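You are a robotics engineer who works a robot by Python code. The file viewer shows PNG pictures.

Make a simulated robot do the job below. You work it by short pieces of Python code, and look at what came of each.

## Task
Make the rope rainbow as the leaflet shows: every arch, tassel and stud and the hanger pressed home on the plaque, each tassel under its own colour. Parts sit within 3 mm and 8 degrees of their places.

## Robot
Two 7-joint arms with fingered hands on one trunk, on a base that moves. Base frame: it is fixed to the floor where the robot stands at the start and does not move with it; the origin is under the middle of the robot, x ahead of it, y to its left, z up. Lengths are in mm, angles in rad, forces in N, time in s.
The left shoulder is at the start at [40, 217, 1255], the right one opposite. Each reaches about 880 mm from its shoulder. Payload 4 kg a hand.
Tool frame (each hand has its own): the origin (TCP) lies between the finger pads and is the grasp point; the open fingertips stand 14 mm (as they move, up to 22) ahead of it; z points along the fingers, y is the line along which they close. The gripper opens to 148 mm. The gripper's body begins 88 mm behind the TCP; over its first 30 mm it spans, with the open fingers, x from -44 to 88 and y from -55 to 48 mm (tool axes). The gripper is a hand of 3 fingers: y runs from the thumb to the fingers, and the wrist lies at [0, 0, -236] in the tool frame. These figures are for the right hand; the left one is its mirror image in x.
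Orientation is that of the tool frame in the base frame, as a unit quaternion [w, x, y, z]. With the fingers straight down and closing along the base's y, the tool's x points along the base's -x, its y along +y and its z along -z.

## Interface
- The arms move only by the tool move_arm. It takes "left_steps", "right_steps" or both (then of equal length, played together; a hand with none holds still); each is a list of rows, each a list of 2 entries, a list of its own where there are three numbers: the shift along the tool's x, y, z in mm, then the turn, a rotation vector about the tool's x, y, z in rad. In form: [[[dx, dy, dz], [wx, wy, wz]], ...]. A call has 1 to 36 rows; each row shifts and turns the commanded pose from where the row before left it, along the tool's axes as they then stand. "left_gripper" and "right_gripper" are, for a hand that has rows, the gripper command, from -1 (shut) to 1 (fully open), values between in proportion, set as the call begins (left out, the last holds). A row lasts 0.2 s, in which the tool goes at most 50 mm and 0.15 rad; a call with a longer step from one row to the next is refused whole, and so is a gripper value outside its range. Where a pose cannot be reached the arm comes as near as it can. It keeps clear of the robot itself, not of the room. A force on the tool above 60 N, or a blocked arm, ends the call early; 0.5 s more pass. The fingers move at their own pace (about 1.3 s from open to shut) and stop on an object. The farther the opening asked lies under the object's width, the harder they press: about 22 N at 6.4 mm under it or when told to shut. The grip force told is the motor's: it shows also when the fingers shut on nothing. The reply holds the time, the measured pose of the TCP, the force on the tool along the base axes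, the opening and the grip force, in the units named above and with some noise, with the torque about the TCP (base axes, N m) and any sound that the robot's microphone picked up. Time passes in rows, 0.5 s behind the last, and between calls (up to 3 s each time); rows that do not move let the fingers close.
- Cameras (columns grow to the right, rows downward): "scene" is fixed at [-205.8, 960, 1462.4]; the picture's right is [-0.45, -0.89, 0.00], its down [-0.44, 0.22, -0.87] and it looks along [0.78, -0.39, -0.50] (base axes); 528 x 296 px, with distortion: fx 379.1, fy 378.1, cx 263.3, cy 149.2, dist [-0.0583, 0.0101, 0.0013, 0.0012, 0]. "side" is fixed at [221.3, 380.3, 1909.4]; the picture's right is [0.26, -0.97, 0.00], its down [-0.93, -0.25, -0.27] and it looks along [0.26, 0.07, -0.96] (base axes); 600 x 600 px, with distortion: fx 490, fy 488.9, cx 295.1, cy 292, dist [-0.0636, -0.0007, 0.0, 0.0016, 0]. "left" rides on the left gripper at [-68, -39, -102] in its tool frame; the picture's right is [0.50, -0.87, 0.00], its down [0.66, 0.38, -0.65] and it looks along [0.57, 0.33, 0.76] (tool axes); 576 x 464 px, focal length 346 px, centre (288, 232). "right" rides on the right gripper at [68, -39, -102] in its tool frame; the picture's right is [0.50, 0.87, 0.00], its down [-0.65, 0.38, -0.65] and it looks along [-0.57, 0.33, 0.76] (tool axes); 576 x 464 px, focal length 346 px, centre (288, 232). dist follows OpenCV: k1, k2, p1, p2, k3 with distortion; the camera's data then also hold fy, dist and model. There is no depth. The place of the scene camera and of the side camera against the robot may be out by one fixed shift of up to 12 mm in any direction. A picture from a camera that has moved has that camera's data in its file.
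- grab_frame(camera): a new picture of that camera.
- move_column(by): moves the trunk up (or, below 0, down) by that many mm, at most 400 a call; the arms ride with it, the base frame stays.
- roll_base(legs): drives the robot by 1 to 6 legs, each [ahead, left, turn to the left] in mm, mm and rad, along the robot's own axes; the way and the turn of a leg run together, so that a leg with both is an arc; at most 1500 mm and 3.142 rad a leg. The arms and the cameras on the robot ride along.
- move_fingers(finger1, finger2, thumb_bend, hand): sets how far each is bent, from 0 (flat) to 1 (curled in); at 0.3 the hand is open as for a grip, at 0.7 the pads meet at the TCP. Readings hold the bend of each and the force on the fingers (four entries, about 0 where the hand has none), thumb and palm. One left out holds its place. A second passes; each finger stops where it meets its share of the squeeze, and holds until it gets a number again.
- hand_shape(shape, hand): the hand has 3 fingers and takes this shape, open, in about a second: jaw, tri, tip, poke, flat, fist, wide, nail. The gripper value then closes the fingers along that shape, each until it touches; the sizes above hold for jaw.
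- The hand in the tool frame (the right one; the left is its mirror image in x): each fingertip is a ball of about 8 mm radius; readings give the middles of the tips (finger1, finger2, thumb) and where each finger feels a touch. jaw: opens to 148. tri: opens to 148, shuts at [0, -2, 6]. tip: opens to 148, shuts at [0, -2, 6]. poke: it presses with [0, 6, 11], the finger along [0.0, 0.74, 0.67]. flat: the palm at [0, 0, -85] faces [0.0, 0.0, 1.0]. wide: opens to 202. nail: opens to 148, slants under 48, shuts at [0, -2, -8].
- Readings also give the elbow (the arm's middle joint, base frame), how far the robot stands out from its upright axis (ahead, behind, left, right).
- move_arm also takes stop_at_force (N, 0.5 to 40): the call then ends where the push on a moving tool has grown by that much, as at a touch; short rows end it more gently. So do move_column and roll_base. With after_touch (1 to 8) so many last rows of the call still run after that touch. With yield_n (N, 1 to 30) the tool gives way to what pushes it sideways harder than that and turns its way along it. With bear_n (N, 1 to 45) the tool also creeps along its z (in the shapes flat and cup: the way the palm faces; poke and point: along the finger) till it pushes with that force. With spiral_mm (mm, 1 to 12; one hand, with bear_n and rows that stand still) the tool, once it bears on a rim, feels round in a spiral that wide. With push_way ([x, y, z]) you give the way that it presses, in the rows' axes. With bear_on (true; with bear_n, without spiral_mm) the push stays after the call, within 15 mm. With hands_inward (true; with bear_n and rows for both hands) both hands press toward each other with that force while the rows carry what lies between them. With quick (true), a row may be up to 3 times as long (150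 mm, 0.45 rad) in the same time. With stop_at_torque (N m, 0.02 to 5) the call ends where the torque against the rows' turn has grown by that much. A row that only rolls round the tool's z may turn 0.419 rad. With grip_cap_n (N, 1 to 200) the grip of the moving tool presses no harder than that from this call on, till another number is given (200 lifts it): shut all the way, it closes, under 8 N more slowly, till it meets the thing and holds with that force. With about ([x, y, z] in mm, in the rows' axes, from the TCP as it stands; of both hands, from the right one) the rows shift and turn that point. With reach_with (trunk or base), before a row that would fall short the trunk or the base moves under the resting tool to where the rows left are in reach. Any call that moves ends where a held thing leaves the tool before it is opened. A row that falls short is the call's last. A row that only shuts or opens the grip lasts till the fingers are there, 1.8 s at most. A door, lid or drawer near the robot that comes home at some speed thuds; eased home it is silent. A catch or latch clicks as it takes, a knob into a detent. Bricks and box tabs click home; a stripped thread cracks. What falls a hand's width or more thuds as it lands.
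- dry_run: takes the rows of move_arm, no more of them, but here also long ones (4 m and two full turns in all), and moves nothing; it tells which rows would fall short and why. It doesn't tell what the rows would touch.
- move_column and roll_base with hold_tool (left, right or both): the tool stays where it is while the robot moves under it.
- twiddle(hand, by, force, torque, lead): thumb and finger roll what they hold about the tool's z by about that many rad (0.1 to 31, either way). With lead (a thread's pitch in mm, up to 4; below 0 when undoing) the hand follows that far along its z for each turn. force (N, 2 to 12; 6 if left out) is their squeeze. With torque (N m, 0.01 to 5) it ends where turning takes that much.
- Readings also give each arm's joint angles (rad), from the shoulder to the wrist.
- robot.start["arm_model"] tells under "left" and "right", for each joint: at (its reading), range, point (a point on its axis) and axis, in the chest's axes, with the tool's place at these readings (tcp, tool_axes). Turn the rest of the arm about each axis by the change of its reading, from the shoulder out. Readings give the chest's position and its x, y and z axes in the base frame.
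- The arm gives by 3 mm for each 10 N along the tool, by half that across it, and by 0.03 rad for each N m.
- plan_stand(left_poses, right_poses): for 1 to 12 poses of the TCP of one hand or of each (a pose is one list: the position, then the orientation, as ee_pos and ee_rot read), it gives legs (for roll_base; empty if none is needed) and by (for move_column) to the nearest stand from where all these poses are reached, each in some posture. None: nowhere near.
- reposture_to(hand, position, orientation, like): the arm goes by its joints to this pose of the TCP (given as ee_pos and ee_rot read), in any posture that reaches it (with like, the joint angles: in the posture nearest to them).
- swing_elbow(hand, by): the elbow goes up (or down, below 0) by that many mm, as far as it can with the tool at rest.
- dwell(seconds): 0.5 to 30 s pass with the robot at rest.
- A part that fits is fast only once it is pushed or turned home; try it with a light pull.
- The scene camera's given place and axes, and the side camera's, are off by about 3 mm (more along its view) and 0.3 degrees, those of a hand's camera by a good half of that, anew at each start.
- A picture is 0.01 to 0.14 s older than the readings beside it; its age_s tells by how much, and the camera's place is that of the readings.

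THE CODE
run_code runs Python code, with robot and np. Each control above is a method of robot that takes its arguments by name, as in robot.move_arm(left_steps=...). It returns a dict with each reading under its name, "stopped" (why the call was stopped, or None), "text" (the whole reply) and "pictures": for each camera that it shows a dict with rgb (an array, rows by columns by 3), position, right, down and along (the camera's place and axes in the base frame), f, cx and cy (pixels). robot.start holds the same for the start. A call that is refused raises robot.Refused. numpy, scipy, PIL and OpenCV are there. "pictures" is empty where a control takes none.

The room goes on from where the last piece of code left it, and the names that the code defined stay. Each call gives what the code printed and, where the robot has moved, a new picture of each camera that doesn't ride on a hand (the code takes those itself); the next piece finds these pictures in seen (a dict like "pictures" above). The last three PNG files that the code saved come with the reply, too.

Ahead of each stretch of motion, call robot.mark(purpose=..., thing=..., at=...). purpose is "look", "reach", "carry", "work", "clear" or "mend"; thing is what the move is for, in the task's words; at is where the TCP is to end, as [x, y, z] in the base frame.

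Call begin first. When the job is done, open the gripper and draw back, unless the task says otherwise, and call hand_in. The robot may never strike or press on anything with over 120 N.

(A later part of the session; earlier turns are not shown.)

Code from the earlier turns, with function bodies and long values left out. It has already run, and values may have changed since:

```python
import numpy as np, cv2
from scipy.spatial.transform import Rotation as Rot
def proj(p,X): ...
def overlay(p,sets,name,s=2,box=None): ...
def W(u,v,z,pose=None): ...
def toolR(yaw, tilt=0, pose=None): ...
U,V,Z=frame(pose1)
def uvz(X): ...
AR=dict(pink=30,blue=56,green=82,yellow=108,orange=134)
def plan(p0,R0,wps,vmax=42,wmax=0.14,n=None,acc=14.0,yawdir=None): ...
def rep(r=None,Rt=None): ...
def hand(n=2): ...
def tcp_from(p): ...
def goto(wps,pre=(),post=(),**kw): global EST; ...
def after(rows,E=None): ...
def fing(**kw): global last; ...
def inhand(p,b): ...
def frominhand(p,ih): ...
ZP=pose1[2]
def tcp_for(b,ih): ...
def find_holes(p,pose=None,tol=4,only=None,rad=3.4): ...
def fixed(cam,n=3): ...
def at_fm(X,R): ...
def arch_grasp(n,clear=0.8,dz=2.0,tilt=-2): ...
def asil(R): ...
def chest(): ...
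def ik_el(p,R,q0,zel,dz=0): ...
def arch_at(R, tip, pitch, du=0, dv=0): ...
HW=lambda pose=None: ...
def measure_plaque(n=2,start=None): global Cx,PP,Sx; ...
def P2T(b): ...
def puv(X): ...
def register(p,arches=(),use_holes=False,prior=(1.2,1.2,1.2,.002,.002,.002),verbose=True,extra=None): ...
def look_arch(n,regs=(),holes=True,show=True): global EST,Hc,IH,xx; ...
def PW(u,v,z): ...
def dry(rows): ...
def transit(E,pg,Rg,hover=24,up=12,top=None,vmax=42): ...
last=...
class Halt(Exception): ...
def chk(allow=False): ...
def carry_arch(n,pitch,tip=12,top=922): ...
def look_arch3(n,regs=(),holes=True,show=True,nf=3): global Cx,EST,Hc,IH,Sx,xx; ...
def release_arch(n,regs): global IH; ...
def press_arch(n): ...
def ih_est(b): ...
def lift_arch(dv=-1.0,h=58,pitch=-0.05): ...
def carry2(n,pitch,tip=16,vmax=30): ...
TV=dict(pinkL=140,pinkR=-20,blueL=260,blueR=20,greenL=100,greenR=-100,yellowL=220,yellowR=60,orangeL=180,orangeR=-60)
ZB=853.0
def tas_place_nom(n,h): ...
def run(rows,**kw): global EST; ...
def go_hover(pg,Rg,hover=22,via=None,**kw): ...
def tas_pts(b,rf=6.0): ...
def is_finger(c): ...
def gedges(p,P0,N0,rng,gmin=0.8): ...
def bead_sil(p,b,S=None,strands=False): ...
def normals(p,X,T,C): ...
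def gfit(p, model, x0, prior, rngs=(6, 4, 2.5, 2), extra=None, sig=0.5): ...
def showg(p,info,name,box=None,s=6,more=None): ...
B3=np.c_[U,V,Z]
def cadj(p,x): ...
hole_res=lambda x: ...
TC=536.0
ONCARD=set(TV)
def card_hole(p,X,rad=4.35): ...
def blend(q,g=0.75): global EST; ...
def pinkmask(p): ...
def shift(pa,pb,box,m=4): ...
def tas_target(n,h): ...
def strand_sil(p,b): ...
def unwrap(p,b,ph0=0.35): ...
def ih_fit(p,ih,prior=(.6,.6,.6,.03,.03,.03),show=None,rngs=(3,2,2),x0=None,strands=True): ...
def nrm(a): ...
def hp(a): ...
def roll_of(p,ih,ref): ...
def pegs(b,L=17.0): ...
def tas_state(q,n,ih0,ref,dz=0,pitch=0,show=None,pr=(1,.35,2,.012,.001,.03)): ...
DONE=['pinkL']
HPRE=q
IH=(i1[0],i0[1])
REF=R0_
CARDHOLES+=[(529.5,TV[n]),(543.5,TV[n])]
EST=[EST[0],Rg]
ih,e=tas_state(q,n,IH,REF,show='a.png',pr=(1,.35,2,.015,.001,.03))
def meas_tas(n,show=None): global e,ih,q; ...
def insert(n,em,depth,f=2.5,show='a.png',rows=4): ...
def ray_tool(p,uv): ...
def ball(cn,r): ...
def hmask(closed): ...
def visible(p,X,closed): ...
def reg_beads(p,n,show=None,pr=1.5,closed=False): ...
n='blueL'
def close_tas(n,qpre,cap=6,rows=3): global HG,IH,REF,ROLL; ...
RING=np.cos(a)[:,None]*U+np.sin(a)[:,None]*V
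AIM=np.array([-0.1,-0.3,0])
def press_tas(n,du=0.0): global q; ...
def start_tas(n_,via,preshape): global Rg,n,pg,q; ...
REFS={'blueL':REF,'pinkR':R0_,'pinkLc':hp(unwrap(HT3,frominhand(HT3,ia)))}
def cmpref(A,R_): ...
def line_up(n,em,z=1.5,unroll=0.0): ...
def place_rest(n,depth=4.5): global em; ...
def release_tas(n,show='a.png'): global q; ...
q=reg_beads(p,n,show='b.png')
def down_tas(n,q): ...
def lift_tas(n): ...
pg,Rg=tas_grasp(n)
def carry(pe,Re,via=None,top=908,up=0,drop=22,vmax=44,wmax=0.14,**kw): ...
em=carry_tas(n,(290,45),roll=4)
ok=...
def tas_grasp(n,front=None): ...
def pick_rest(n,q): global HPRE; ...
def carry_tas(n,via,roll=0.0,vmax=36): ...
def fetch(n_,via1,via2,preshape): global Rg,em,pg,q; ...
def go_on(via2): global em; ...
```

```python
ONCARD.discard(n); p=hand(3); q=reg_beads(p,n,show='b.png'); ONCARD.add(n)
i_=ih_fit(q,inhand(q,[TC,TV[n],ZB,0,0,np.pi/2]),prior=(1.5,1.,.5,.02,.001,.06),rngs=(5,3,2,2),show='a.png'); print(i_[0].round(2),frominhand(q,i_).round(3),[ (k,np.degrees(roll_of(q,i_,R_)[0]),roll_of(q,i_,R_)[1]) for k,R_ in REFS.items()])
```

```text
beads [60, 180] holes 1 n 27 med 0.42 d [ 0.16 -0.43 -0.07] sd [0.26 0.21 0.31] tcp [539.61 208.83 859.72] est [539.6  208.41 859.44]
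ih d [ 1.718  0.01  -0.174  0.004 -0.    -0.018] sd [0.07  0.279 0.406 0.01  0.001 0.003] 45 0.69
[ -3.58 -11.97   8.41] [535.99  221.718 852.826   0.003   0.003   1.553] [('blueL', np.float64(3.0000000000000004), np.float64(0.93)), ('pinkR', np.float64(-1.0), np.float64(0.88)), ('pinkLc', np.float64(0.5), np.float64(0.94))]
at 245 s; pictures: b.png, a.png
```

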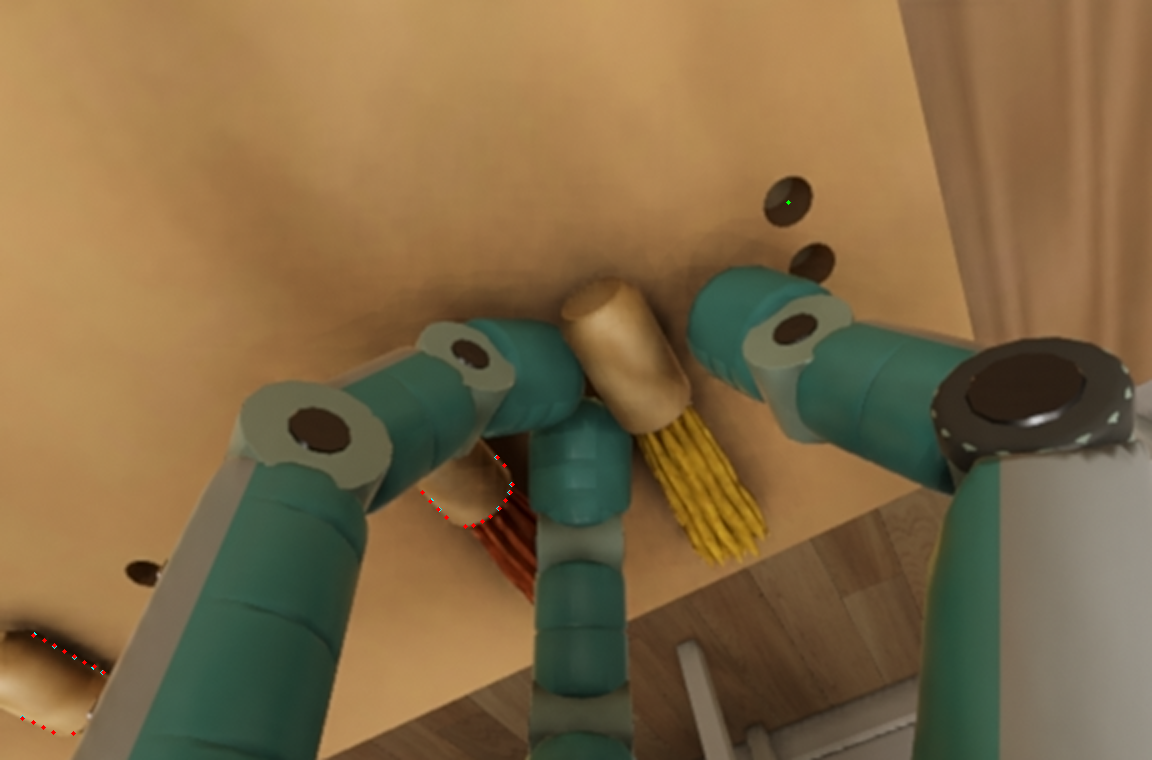

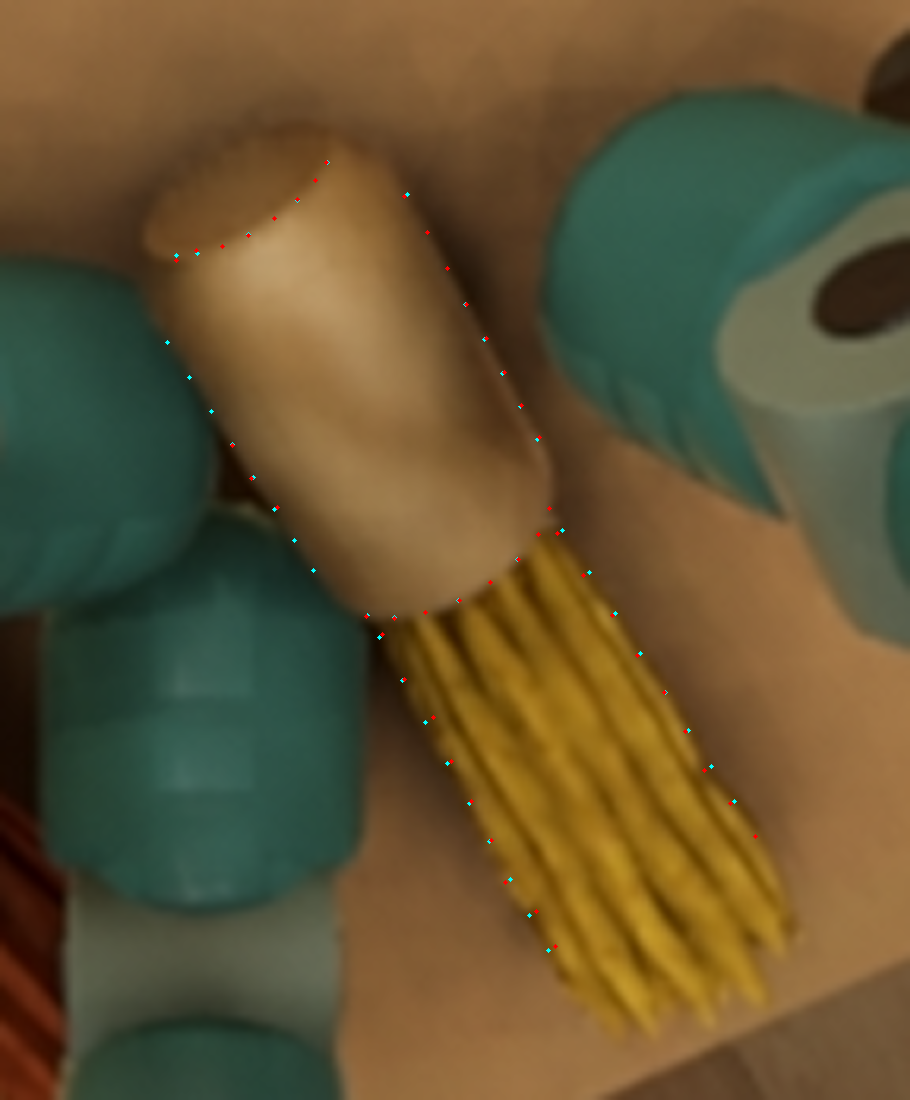

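```python
TV[n]=221.7; blend(q,0.9)
goto([(EST[0]+B3@[-0.5,-1.4,0.0],EST[1])],n=1); chk()
p=hand(2); q=reg_beads(p,n); blend(q,0.9); d=tcp_from(q)[1].T@(W(TC,TV[n],ZB)-tcp_from(q)[0]); print('bead in tool',d.round(2))
if -14.3<d[1]<-12.3 and d[2]<9.3:
    close_tas(n,q); CARDHOLES[-2:]=[(529.5,220),(543.5,220)]
    REF=np.roll(REF,-4,axis=1)   # the bead stood 2 degrees rolled when this pattern was taken
    if last['left_finger forces'][4]>2.3 and IH[0][2]<9.5: go_on((270,90))
```

```text
beads [60, 180, 221.7] holes 1 n 56 med 0.43 d [ 1.29 -0.27  0.83] sd [0.23 0.16 0.22] tcp [538.56 208.   860.  ] est [539.11 207.39 859.69]
bead in tool [ -2.56 -12.73   8.64]
ih d [-0.085  0.061 -0.016 -0.     0.    -0.022] sd [0.066 0.145 0.221 0.003 0.001 0.003] 46 0.56
t 246.2 stop None uvz [538.24 207.9  859.4 ] F [0.2 0.3 1.7] M [-0.03  0.    0.03] gap 15.6 grip 5.7 
    left_mean force: [-0.06, -0.34, 2.7]
    left_bend: [0.71, 0.71, 0.6]
    left_finger forces: [0.0, 0.0, 0.0, 0.0, 5.2, 0.0]
    left_fingertips: [[-6.3, 2.1, 5.8], [6.2, 1.6, 6.3], [-0.6, -25.6, 6.4]]
    left_touch: [-, -, [-0.3, -19.7, 7.3]]
    left_joint angles: [1.354, 0.654, -1.686, 1.337, -2.251, 1.506, 0.963]
    left joints allow a turn about the tool's z of: [4.014, -2.443]
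ih d [-0.426 -0.027 -0.277  0.001  0.     0.015] sd [0.08  0.176 0.283 0.004 0.001 0.003] 35 0.28
pre [ -2.62 -12.64   8.64] IH [ -2.6  -12.34   8.67] roll 0.5 0.97
ih d [-0.055 -0.068 -0.637  0.004  0.     0.008] sd [0.09  0.28  0.429 0.008 0.001 0.003] 35 0.47
lifted [ -2.53 -12.21   9.29] 5.0 4.8
plaque n [14, 10] rms 0.09 uv [-0.304  3.875] yaw -0.0002
rows 23
t 252.8 stop None uvz [-120.07  -29.71  878.2 ] F [ 0.5 -0.3 -0.2] M [-0.01  0.   -0.01] gap 15.0 grip 5.6 rot [0.001 0.005 0.002]
    left_bend: [0.71, 0.71, 0.6]
    left_finger forces: [0.0, 0.0, 0.0, 0.1, 2.6, 0.0]
    left_fingertips: [[-6.3, 2.1, 5.8], [4.2, 1.5, 6.1], [0.0, -24.2, 4.8]]
    left_touch: [-, -, [0.2, -18.8, 8.7]]
    left_joint angles: [1.363, 2.262, -2.051, 1.592, -1.513, 1.119, -2.075]
    left joints allow a turn about the tool's z of: [0.873, -6.283]
reg n [5, 11, 17, 19, 28] 0 med 0.37 d [-0.04 -0.93 -0.88] [-0.     0.001  0.002] sd [0.26 0.26 0.16] tcp [-120.45  -29.25  879.53] est [-120.42  -27.51  881.55]
ih d [ 0.276 -0.071 -2.66   0.008  0.     0.022] sd [0.091 0.293 0.468 0.01  0.001 0.003] 36 0.89
ih [ -2.52 -12.29  11.34] roll 13.0 0.84 b [-106.475  -26.349  870.472    0.006    0.178    0.027] peg err [[-1.35, -1.69, 5.62], [-0.98, -1.69, 5.51]]
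at 253 s; pictures: scene, side, a.png, b.png
```

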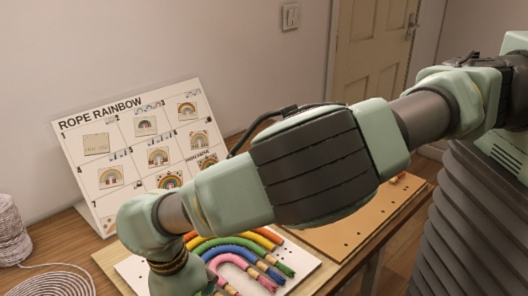

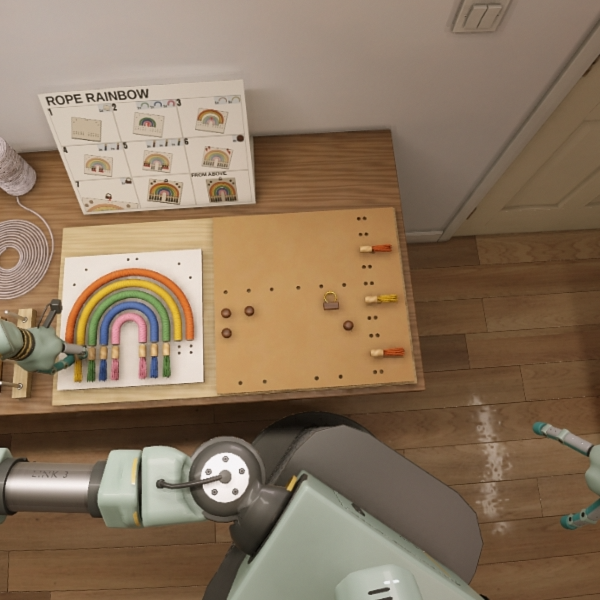

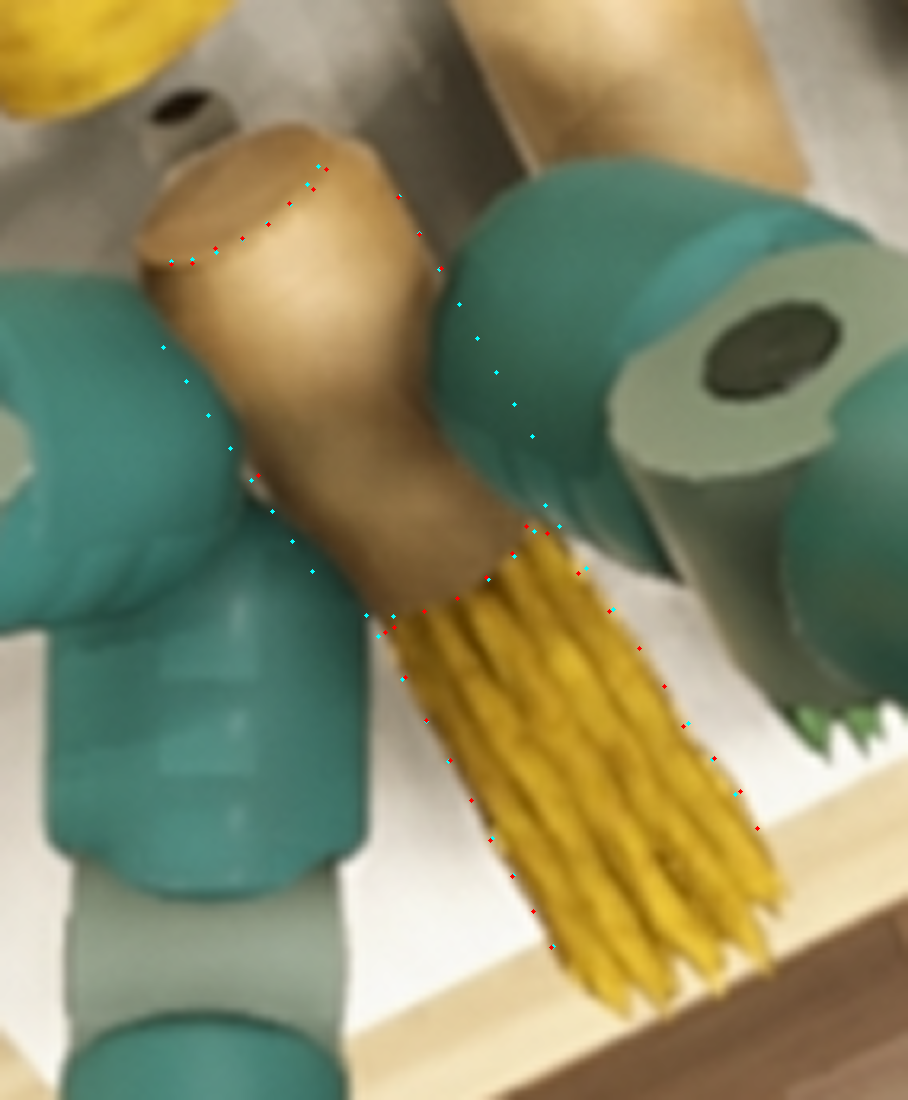

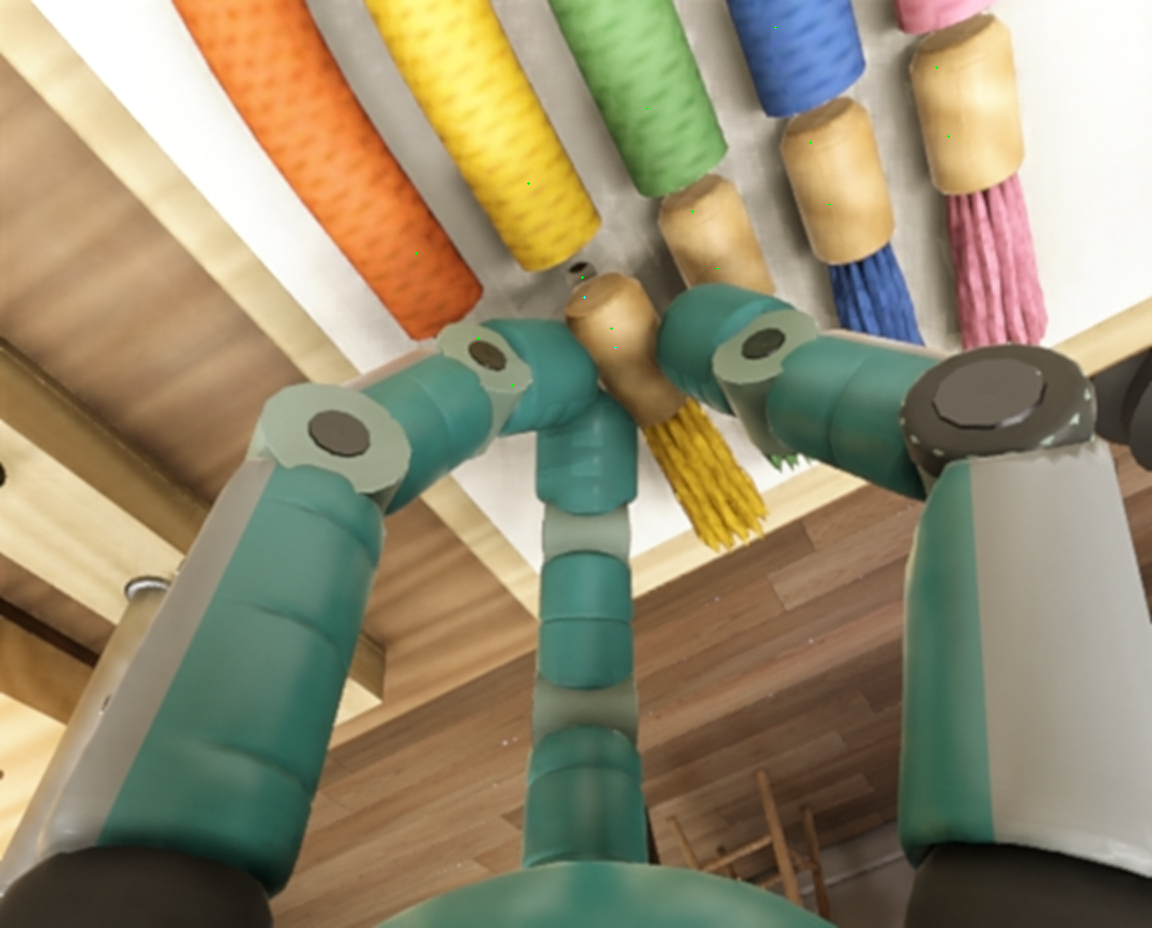

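```python
def rim_check(n,name='b.png'):
    u=AR[n[:-1]]*(-1 if n[-1]=='L' else 1); X=PW(u,-22,ZP); c=proj(q,X)[0].astype(int)
    overlay(q,[(X+3.2*RING,(255,0,0))],name,s=14,box=(c[0]-30,c[1]-25,c[0]+30,c[1]+25))
    for k in DONE:
        X=bead_sil(q,tas_target(k,0))[0]; kp=visible(q,X,True)
        if kp.sum()<14: continue
        def model(x):
            X,T,C=bead_sil(q,x); return q,X[kp],T[kp],C[kp]
        x,sd,info=gfit(q,model,tas_target(k,0),[1,1,.1,.001,.001,.02]); print(k,(x-tas_target(k,0))[:2].round(2),info['n'],info['med'])
rim_check(n)
```

```text
pinkL [0.08 0.06] 32 0.34
blueL [ 0.03 -0.05] 32 0.39
greenL [-0.01 -0.33] 19 0.22
at 253 s; pictures: b.png
```

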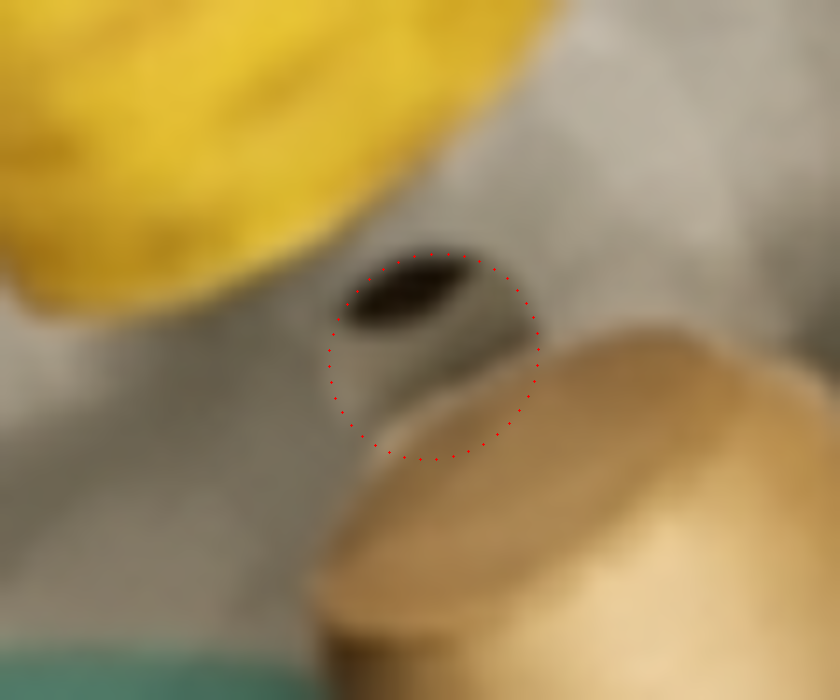

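```python
def line_up(n,em,z=1.5,unroll=0.0):
    p0,R0=EST; b=frominhand(q,ih); c=pegs(b).mean(0); yw=-b[5] if abs(b[5])>0.02 else 0.0
    Rr=Rot.from_rotvec(V*unroll+Z*yw).as_matrix()
    goto([(c+Rr@(p0-c)+B3@[-em[0]*.9,-em[1]*.9,z-em[2]],Rr@R0)],n=3 if unroll else 2); chk(); return meas_tas(n)
def finish(depth):
    ok=place_rest(n,depth=depth); print('inserted',ok)
    if ok:
        ok=release_tas(n,show='b.png')
        if ok: print('pressed',press_tas(n))
def place_rest(n,depth=4.5):
    global em
    roll=frominhand(q,ih)[4]; un=-np.sign(roll)*min(np.radians(4.5),max(0,abs(roll)-np.radians(7.5)))
    if abs(un)<np.radians(1.6): un=0.0
    if un or np.hypot(*(em-AIM)[:2])>1.0 or em[2]>3.2: em=line_up(n,em-AIM,z=2.0 if un else 1.5,unroll=un)
    if np.hypot(*(em-AIM)[:2])>1.25: em=line_up(n,em-AIM,z=1.5)
    if np.hypot(*(em-AIM)[:2])>1.3: raise Halt('not lined up')
    em=insert(n,em-AIM,depth)
    return em[2]<-2.7 and np.hypot(*(em-AIM)[:2])<1.0
finish(3.9)
```

```text
reg n [5, 11, 18, 16, 24] 0 med 0.32 d [-0.34 -0.4   0.81] [-0.     0.     0.001] sd [0.26 0.25 0.15] tcp [-120.4   -27.38  875.5 ] est [-120.76  -27.69  875.42]
ih d [ 0.285 -0.104 -2.717  0.009  0.     0.02 ] sd [0.085 0.291 0.468 0.01  0.001 0.003] 36 0.77
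ih [ -2.49 -12.29  11.4 ] roll 13.5 0.85 b [-105.881  -24.873  867.138    0.007    0.134    0.001] peg err [[0.16, -0.14, 2.16], [0.16, -0.14, 2.06]]
t 254.9 stop None uvz [-120.31  -28.57  868.7 ] F [-0.1  0.  -0.2] M [-0.03 -0.01  0.01] gap 15.0 grip 4.8 
    left_bend: [0.71, 0.71, 0.6]
    left_finger forces: [0.0, 0.1, 0.1, 0.1, 2.6, 0.0]
    left_fingertips: [[-6.3, 2.1, 5.8], [4.2, 1.5, 6.1], [0.0, -24.2, 4.8]]
    left_touch: [-, -, [-0.8, -18.7, 7.0]]
    left_joint angles: [1.412, 2.244, -2.094, 1.517, -1.454, 1.157, -2.196]
    left joints allow a turn about the tool's z of: [0.698, -6.283]
reg n [5, 11, 17, 16, 24] 0 med 0.39 d [0.32 0.43 0.72] [-0.    -0.     0.001] sd [0.26 0.24 0.14] tcp [-120.9   -28.25  870.27] est [-120.87  -27.5   869.49]
ih d [ 0.306 -0.084 -2.743  0.007  0.     0.019] sd [0.085 0.289 0.463 0.01  0.001 0.003] 36 0.65
ih [ -2.51 -12.31  11.42] roll 13.5 0.84 b [-106.353  -25.73   861.882    0.004    0.134   -0.   ] peg err [[-0.31, -1.05, -3.12], [-0.32, -1.05, -3.17]]
inserted True
t 255.9 stop None uvz [-120.31  -28.57  868.2 ] F [-1.2 -0.5  0.5] M [ 0.01 -0.    0.  ] gap 15.9 grip 0.0 
    left_mean force: [-0.12, -0.25, -0.04]
    left_bend: [0.7, 0.7, 0.61]
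    left_finger forces: [0.0, 0.1, 0.0, 0.0, 0.0, 0.1]
    left_fingertips: [[-7.6, 4.2, 6.1], [7.3, 3.9, 6.2], [-0.1, -26.1, 5.9]]
    left_joint angles: [1.412, 2.243, -2.096, 1.515, -1.454, 1.157, -2.197]
reg n [5, 11, 17, 15, 23] 0 med 0.29 d [0.35 0.39 0.6 ] [ 0.    -0.     0.001] sd [0.25 0.24 0.14] tcp [-121.    -28.24  869.75] est [-120.9   -28.25  870.27]
ih d [ 0.548  0.061  0.327  0.005 -0.     0.002] sd [0.068 0.395 0.629 0.014 0.001 0.002] 42 0.46
  from [-108.3  -24.6  856.2] -> [ 0.55  0.06  0.33  0.   -0.    0.  ] 2.0 0.86
reg n [9, 16, 22, 22, 28] 0 med 0.39 d [ 1.54 -0.15  0.81] [-0.    -0.     0.002] sd [0.27 0.26 0.13] tcp [-104.34  -26.97  884.39] est [-104.93  -26.08  885.23]
fm [-107.778  -26.899  877.743]
t 258.8 stop stopped in row 5 (left hand): the force on the tool changed by as much as was asked; the commanded pose now lies on the row's line, as far along as the tool got uvz [-104.4  -24.4  876.7] F [ 0.2 -0.3  3.1] M [-0.01  0.01  0.03] gap 15.1 grip 2.3 
    left_bend: [0.7, 0.7, 0.61]
    left_finger forces: [2.6, 1.9, 0.0, 0.1, 0.0, 0.1]
    left_fingertips: [[-7.1, 2.9, 5.6], [7.9, 3.0, 6.7], [-0.1, -26.1, 5.9]]
    left_touch: [[-1.6, 5.1, 11.5], [2.2, 4.8, 11.3], -]
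    left_joint angles: [1.361, 2.255, -2.035, 1.595, -1.47, 1.154, -2.126]
    left joints allow a turn about the tool's z of: [0.873, -6.283]
    heard: snap
    stopped in row 5 (left hand): the force on the tool changed by as much as was asked; the commanded pose now lies on the row's line, as far along as the tool got
reg n [10, 17, 23, 19, 26] 0 med 0.35 d [-0.01 -0.49  0.6 ] [-0.     0.     0.001] sd [0.26 0.25 0.12] tcp [-104.62  -24.59  878.85] est [-104.4  -24.4  876.7]
fm [-108.007  -24.62   872.121]
pressed True
at 259 s; pictures: scene, side, a.png, b.png
```

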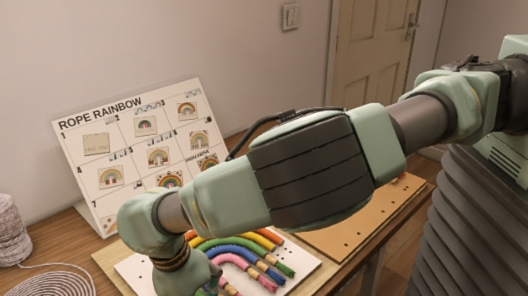

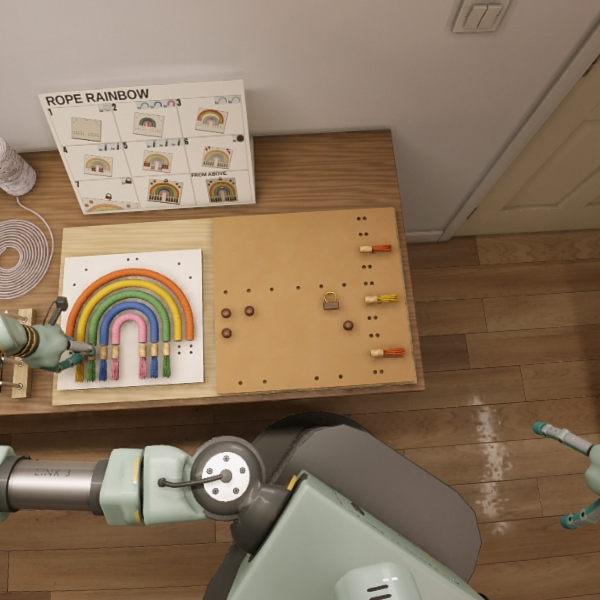

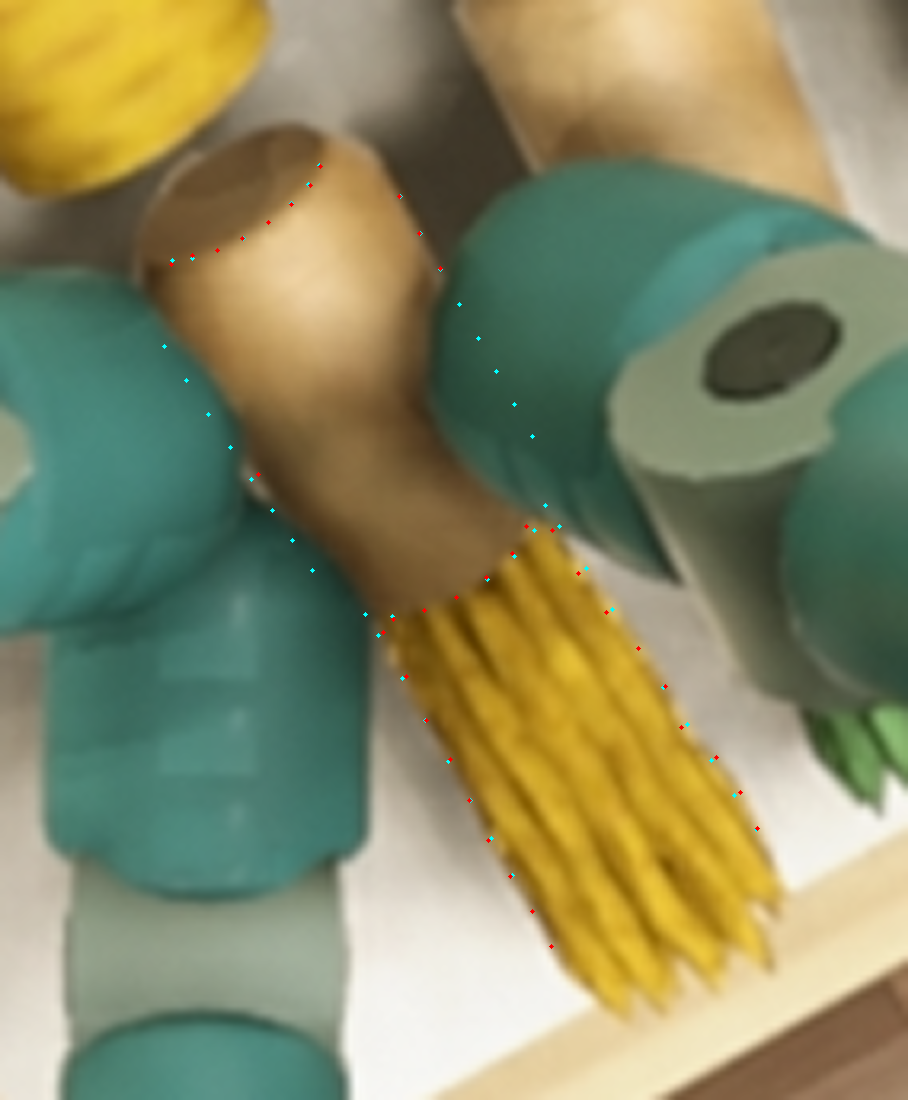

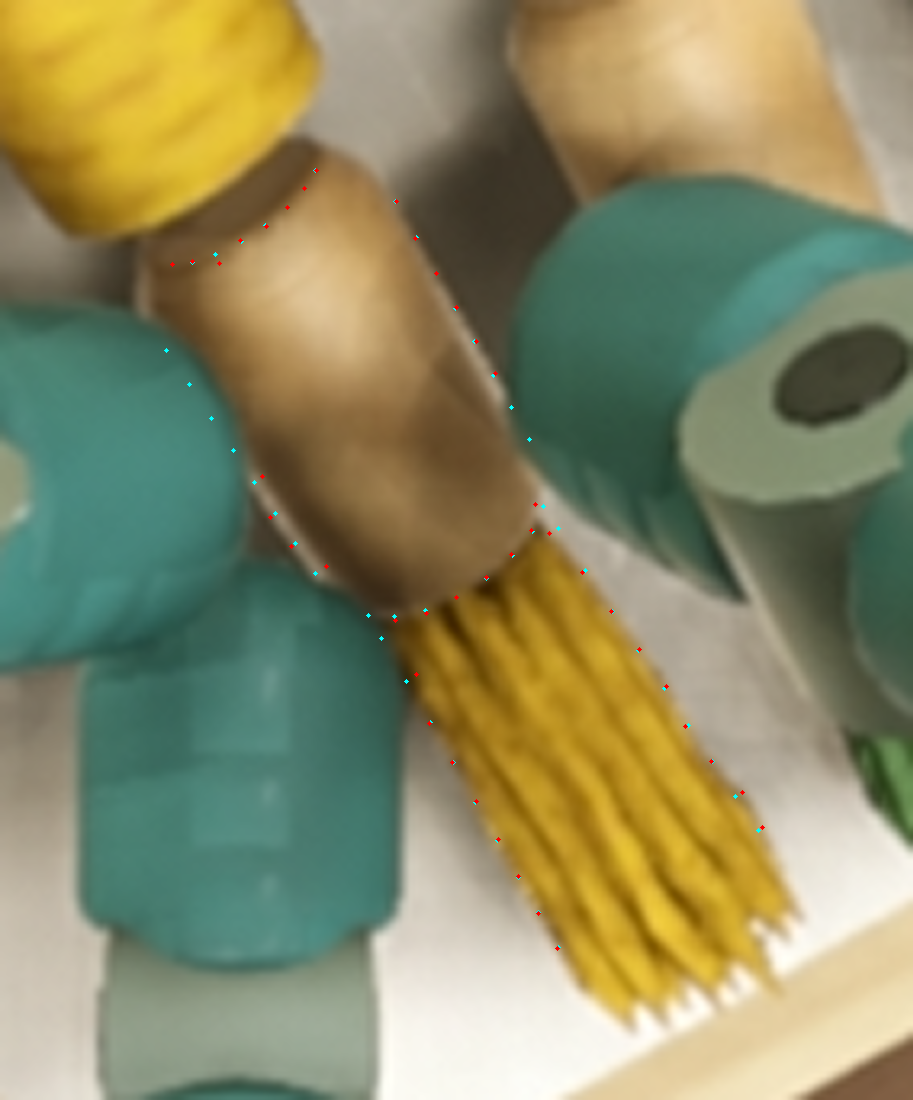

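```python
def start_tas(n_,via,preshape):
    global n,pg,Rg,q
    n=n_; pg,Rg=tas_grasp(n)
    robot.mark(purpose='reach',thing=n[:-1]+' tassel',at=[float(a) for a in pg])
    go_hover(pg,Rg,hover=22,via=via)
    if preshape: fing(finger1=0.695,finger2=0.695,thumb_bend=0.58)
    p=hand(2); q=reg_beads(p,n,show='b.png')
    x,sd,info=gfit(q,lambda x:(q,)+tuple(bead_sil(q,x)),[TC,TV[n],ZB,0,0,np.pi/2],[1,1,.2,.001,.01,.08]); print('target',x.round(2),info['n'],info['med'])
    return x,info
fetch('yellowR',(270,60),(300,55),True)
```

```text
(early stop) [-103.734  -23.674  877.5  ]
  (early stop) [-100.629  -22.941  884.1  ]
t 264.7 stop None uvz [537.12  49.1  882.6 ] F [-0.3  0.4  0.1] M [-0.02 -0.03  0.01] gap 17.3 grip 0.0 rot [ 0.004  0.004 -0.002]
    left_bend: [0.69, 0.69, 0.61]
    left_finger forces: [0.0, 0.0, 0.0, 0.1, 0.0, 0.0]
    left_fingertips: [[-7.1, 5.1, 6.2], [7.5, 4.0, 6.2], [-0.1, -26.1, 5.9]]
    left_joint angles: [1.279, 0.705, -1.562, 1.77, -2.232, 1.709, 1.196]
    left joints allow a turn about the tool's z of: [4.363, -2.269]
beads [-60, 60, 180] holes 5 n 32 med 0.24 d [ 0.43 -0.54  1.12] sd [0.25 0.17 0.17] tcp [536.54  49.28 883.34] est [537.8   51.05 884.32]
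target [535.93  60.02 853.03   0.     0.     1.57] 32 0.33
beads [-60, 60, 180] holes 2 n 31 med 0.48 d [ 0.55 -0.96  2.01] sd [0.26 0.17 0.29] tcp [538.77  49.33 863.35] est [537.8   48.37 862.49]
bead in tool [ -2.74 -11.87   8.96]
t 267.3 stop None uvz [539.63  50.25 862.  ] F [-0.6  0.4  0.1] M [ 0.03 -0.02  0.01] gap 23.1 grip 0.0 
    left_bend: [0.69, 0.69, 0.57]
    left_finger forces: [0.0, 0.0, 0.0, 0.1, 0.0, 0.1]
    left_fingertips: [[-8.5, 5.3, 6.2], [8.6, 4.6, 6.3], [0.3, -32.2, 5.7]]
    left_joint angles: [1.237, 0.696, -1.56, 1.733, -2.241, 1.667, 1.194]
    left joints allow a turn about the tool's z of: [4.363, -2.269]
ih d [ 0.071  0.077  0.064 -0.    -0.     0.002] sd [0.094 0.148 0.212 0.003 0.001 0.003] 46 0.43
t 268.3 stop None uvz [539.66  50.34 861.8 ] F [ 0.1 -0.3 -1. ] M [-0.02 -0.02  0.02] gap 14.2 grip 6.0 
    left_mean force: [0.11, 0.11, 0.33]
    left_bend: [0.7, 0.7, 0.6]
    left_finger forces: [0.1, 0.0, 0.1, 0.0, 4.6, 0.0]
    left_fingertips: [[-4.8, 2.8, 6.6], [6.4, 1.6, 7.2], [0.1, -25.9, 6.6]]
    left_touch: [-, -, [-0.2, -19.6, 6.1]]
    left_joint angles: [1.237, 0.696, -1.56, 1.733, -2.241, 1.667, 1.194]
    left joints allow a turn about the tool's z of: [4.363, -2.269]
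ih d [ 0.028 -0.231  0.512  0.001 -0.    -0.006] sd [0.125 0.181 0.275 0.004 0.001 0.004] 36 0.91
pre [ -2.81 -11.94   8.89] IH [ -2.58 -12.76   8.18] roll 8.0 0.94
ih d [ 0.3   -0.066 -0.057  0.003  0.     0.005] sd [0.155 0.277 0.398 0.008 0.001 0.004] 37 0.46
lifted [ -2.51 -13.07   8.2 ] 4.5 5.2
plaque n [12, 10] rms 0.08 uv [-0.33   3.886] yaw -0.0003
rows 16
t 274.2 stop None uvz [100.61 -24.85 883.5 ] F [ 0.3 -0.1 -0.2] M [0.   0.01 0.01] gap 14.1 grip 6.0 rot [-0.001  0.003 -0.005]
    left_bend: [0.7, 0.7, 0.6]
    left_finger forces: [0.0, 0.0, 0.0, 0.0, 5.3, 0.0]
    left_fingertips: [[-4.8, 2.8, 6.6], [6.4, 1.6, 7.2], [0.1, -25.9, 6.6]]
    left_touch: [-, -, [-0.1, -19.1, 6.2]]
    left_joint angles: [1.346, 1.897, -1.977, 2.431, -2.538, 1.562, -0.735]
    left joints allow a turn about the tool's z of: [2.443, -4.189]
reg n [58, 49, 38, 8, 17] 0 med 0.35 d [-1.04 -0.5   1.05] [ 0.    -0.002 -0.003] sd [0.21 0.14 0.21] tcp [ 99.99 -25.38 885.21] est [ 97.89 -27.24 885.65]
ih d [ 0.277 -0.425 -0.578  0.028 -0.    -0.004] sd [0.175 0.296 0.421 0.008 0.001 0.004] 35 0.35
ih [ -2.16 -13.11   8.72] roll 4.5 0.82 b [111.181 -23.278 874.131   0.027   0.149  -0.009] peg err [[1.07, 1.84, 9.32], [0.92, 1.85, 8.95]]
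at 274 s; pictures: scene, side, a.png, b.png
```

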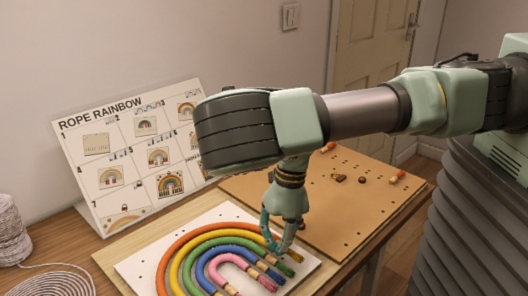

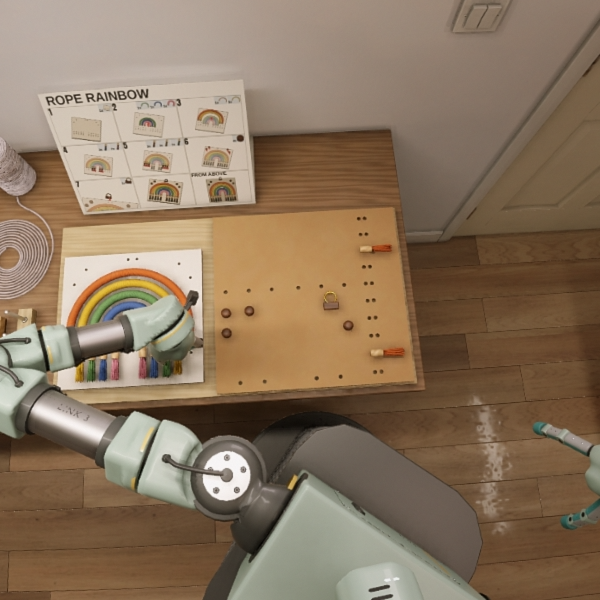

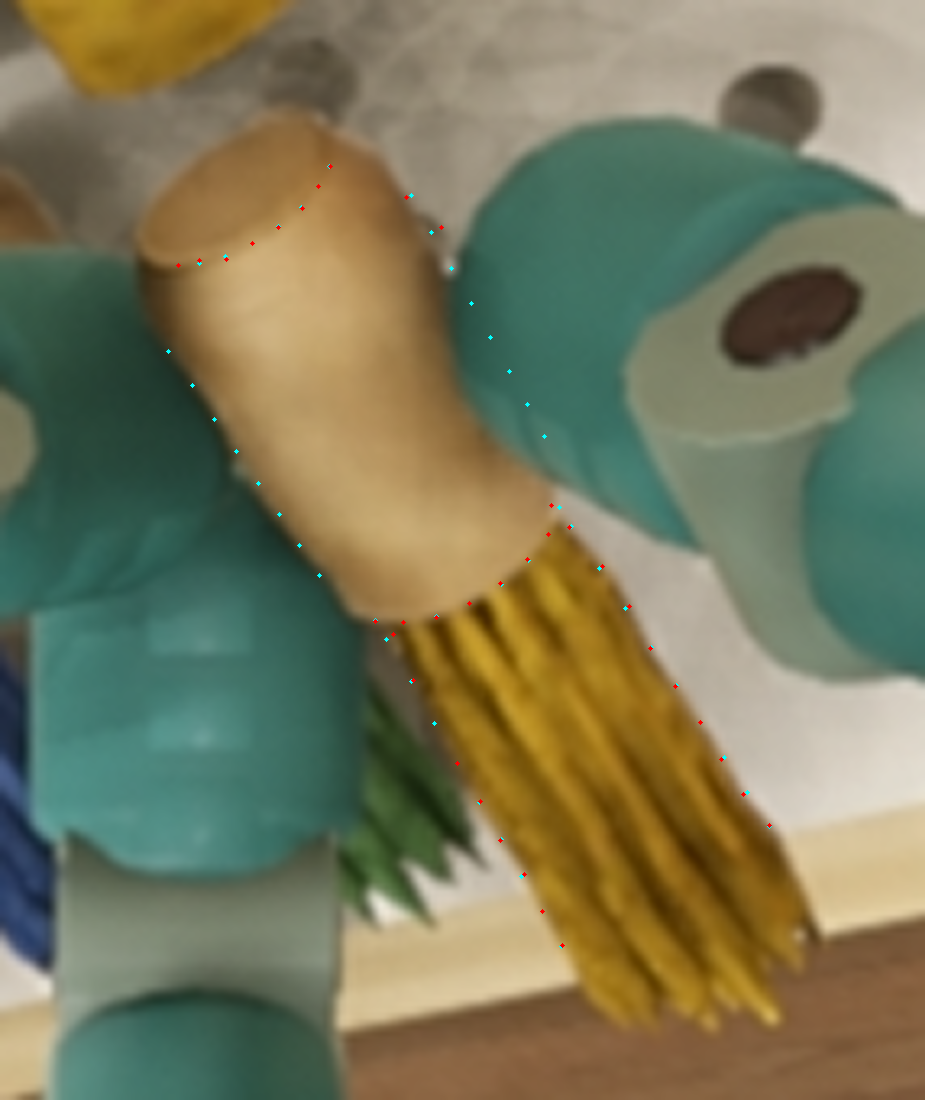

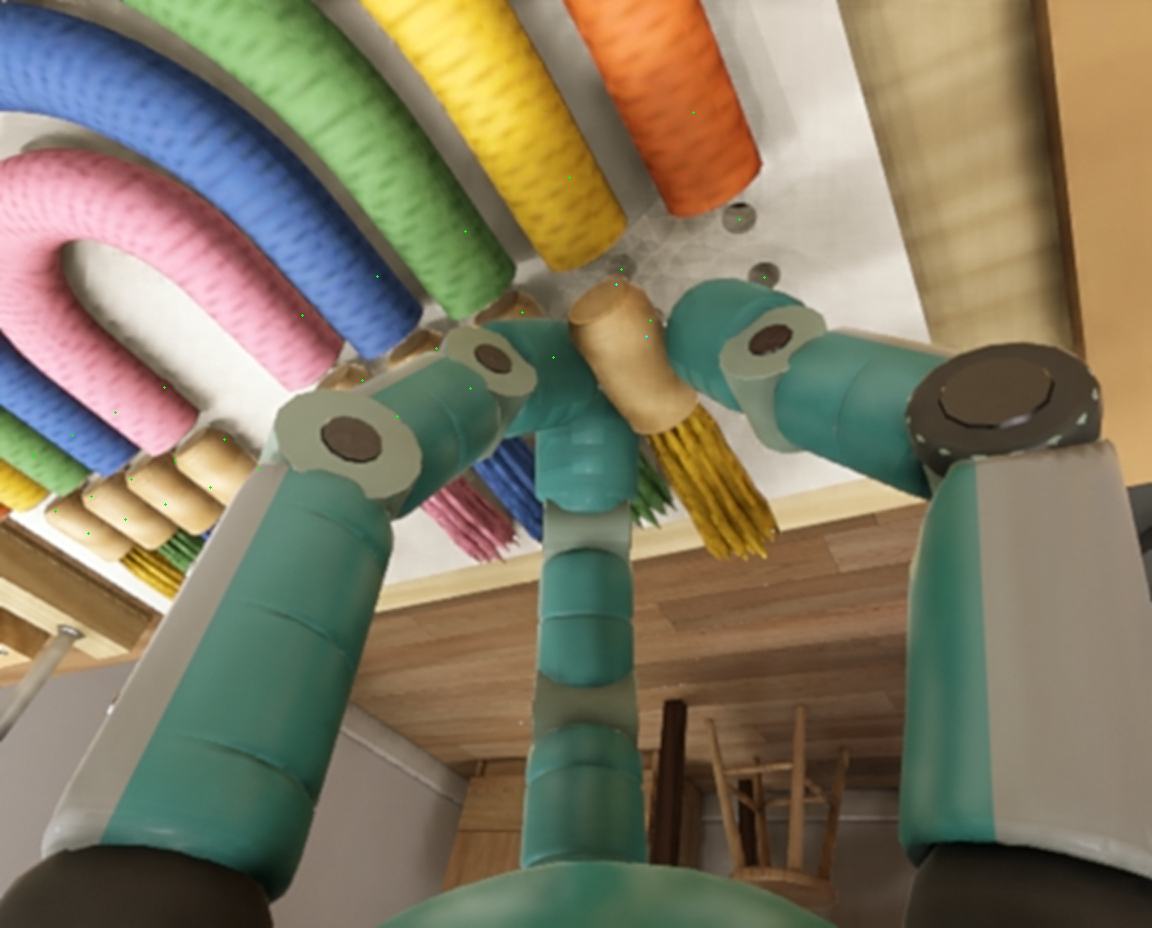

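```python
finish(3.9)
```

```text
reg n [55, 46, 36, 9, 17] 1 med 0.37 d [-0.14  0.35  1.27] [-0.    -0.001 -0.003] sd [0.2  0.13 0.17] tcp [ 98.13 -26.94 877.67] est [ 99.   -27.31 877.58]
ih d [ 0.293 -0.389 -0.525  0.028 -0.    -0.004] sd [0.164 0.294 0.418 0.009 0.001 0.004] 35 0.43
ih [ -2.19 -13.12   8.67] roll 5.0 0.8 b [109.345 -24.812 866.644   0.026   0.157  -0.009] peg err [[-0.91, 0.28, 1.85], [-1.06, 0.29, 1.49]]
t 277.5 stop stopped in row 4 (left hand): the force on the tool changed by as much as was asked; the commanded pose now lies on the row's line, as far along as the tool got uvz [ 97.27 -27.19 870.8 ] F [ 1.1 -0.1 -1.1] M [-0.02  0.02 -0.02] gap 14.0 grip 6.7 
    left_bend: [0.7, 0.7, 0.6]
    left_finger forces: [0.1, 0.0, 0.0, 0.0, 6.0, 0.0]
    left_fingertips: [[-6.3, 0.7, 6.9], [5.8, 0.6, 6.7], [0.1, -25.9, 6.6]]
    left_touch: [-, -, [0.1, -20.9, 5.7]]
    left_joint angles: [1.337, 1.883, -2.026, 2.412, -2.559, 1.508, -0.696]
    left joints allow a turn about the tool's z of: [2.443, -4.189]
    stopped in row 4 (left hand): the force on the tool changed by as much as was asked; the commanded pose now lies on the row's line, as far along as the tool got
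reg n [57, 44, 33, 4, 17] 0 med 0.38 d [-0.47 -0.39  0.47] [ 0.    -0.002 -0.003] sd [0.19 0.12 0.18] tcp [ 97.42 -27.67 872.17] est [ 97.27 -27.19 870.8 ]
ih d [ 0.736 -0.234 -0.32   0.012  0.     0.003] sd [0.153 0.297 0.424 0.009 0.001 0.004] 36 0.61
ih [ -2.35 -13.53   8.41] roll 4.0 0.83 b [109.084 -25.376 861.315   0.013   0.141  -0.003] peg err [[-0.94, -0.51, -3.61], [-0.99, -0.51, -3.79]]
inserted True
t 278.7 stop None uvz [ 99.11 -26.77 871.4 ] F [2.8 0.7 2. ] M [-0.04 -0.04  0.01] gap 21.0 grip 2.6 
    left_mean force: [0.4, -1.97, 0.84]
    left_bend: [0.7, 0.7, 0.58]
    left_finger forces: [1.7, 2.8, 0.0, 0.0, 0.0, 0.0]
    left_fingertips: [[-6.7, 5.3, 6.5], [7.2, 5.1, 5.9], [0.2, -28.8, 5.8]]
    left_touch: [[-2.2, 6.3, 11.0], [3.3, 7.9, 13.0], -]
    left_joint angles: [1.337, 1.883, -2.025, 2.414, -2.557, 1.508, -0.7]
reg n [53, 40, 32, 6, 17] 0 med 0.36 d [-0.52 -0.53  0.75] [ 0.    -0.001 -0.003] sd [0.19 0.13 0.19] tcp [ 98.04 -27.71 872.98] est [ 97.42 -27.67 872.17]
ih d [ 0.158  0.244  0.164  0.017  0.    -0.001] sd [0.218 0.341 0.485 0.012 0.001 0.006] 49 0.62
  from [107.7 -24.6 856.2] -> [ 0.16  0.24  0.16  0.02 -0.   -0.  ] 1.5 0.86
reg n [49, 46, 40, 6, 19] 0 med 0.38 d [-0.48 -0.94  0.03] [ 0.001 -0.001 -0.002] sd [0.22 0.14 0.23] tcp [111.96 -25.84 885.34] est [113.5  -26.14 883.26]
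fm [106.283 -25.867 880.372]
t 282.4 stop stopped in row 5 (left hand): the force on the tool changed by as much as was asked; the commanded pose now lies on the row's line, as far along as the tool got uvz [113.57 -24.96 876.6 ] F [ 0.4 -0.3  4.1] M [-0.03 -0.01  0.  ] gap 19.5 grip 1.4 
    left_bend: [0.7, 0.69, 0.58]
    left_finger forces: [0.1, 2.6, 0.0, 0.0, 0.0, 0.0]
    left_fingertips: [[-6.4, 3.4, 5.9], [6.1, 6.1, 5.8], [0.2, -28.8, 5.8]]
    left_touch: [-, [5.9, 2.5, 13.0], -]
    left_joint angles: [1.314, 1.836, -1.981, 2.436, -2.557, 1.546, -0.653]
    left joints allow a turn about the tool's z of: [2.443, -4.189]
    heard: snap
    stopped in row 5 (left hand): the force on the tool changed by as much as was asked; the commanded pose now lies on the row's line, as far along as the tool got
reg n [50, 39, 33, 2, 22] 0 med 0.26 d [-0.47 -0.31  0.37] [ 0.001 -0.    -0.002] sd [0.22 0.13 0.22] tcp [113.71 -25.5  877.45] est [113.57 -24.96 876.6 ]
fm [107.877 -25.493 872.695]
pressed True
at 282 s; pictures: scene, side, a.png, b.png
```

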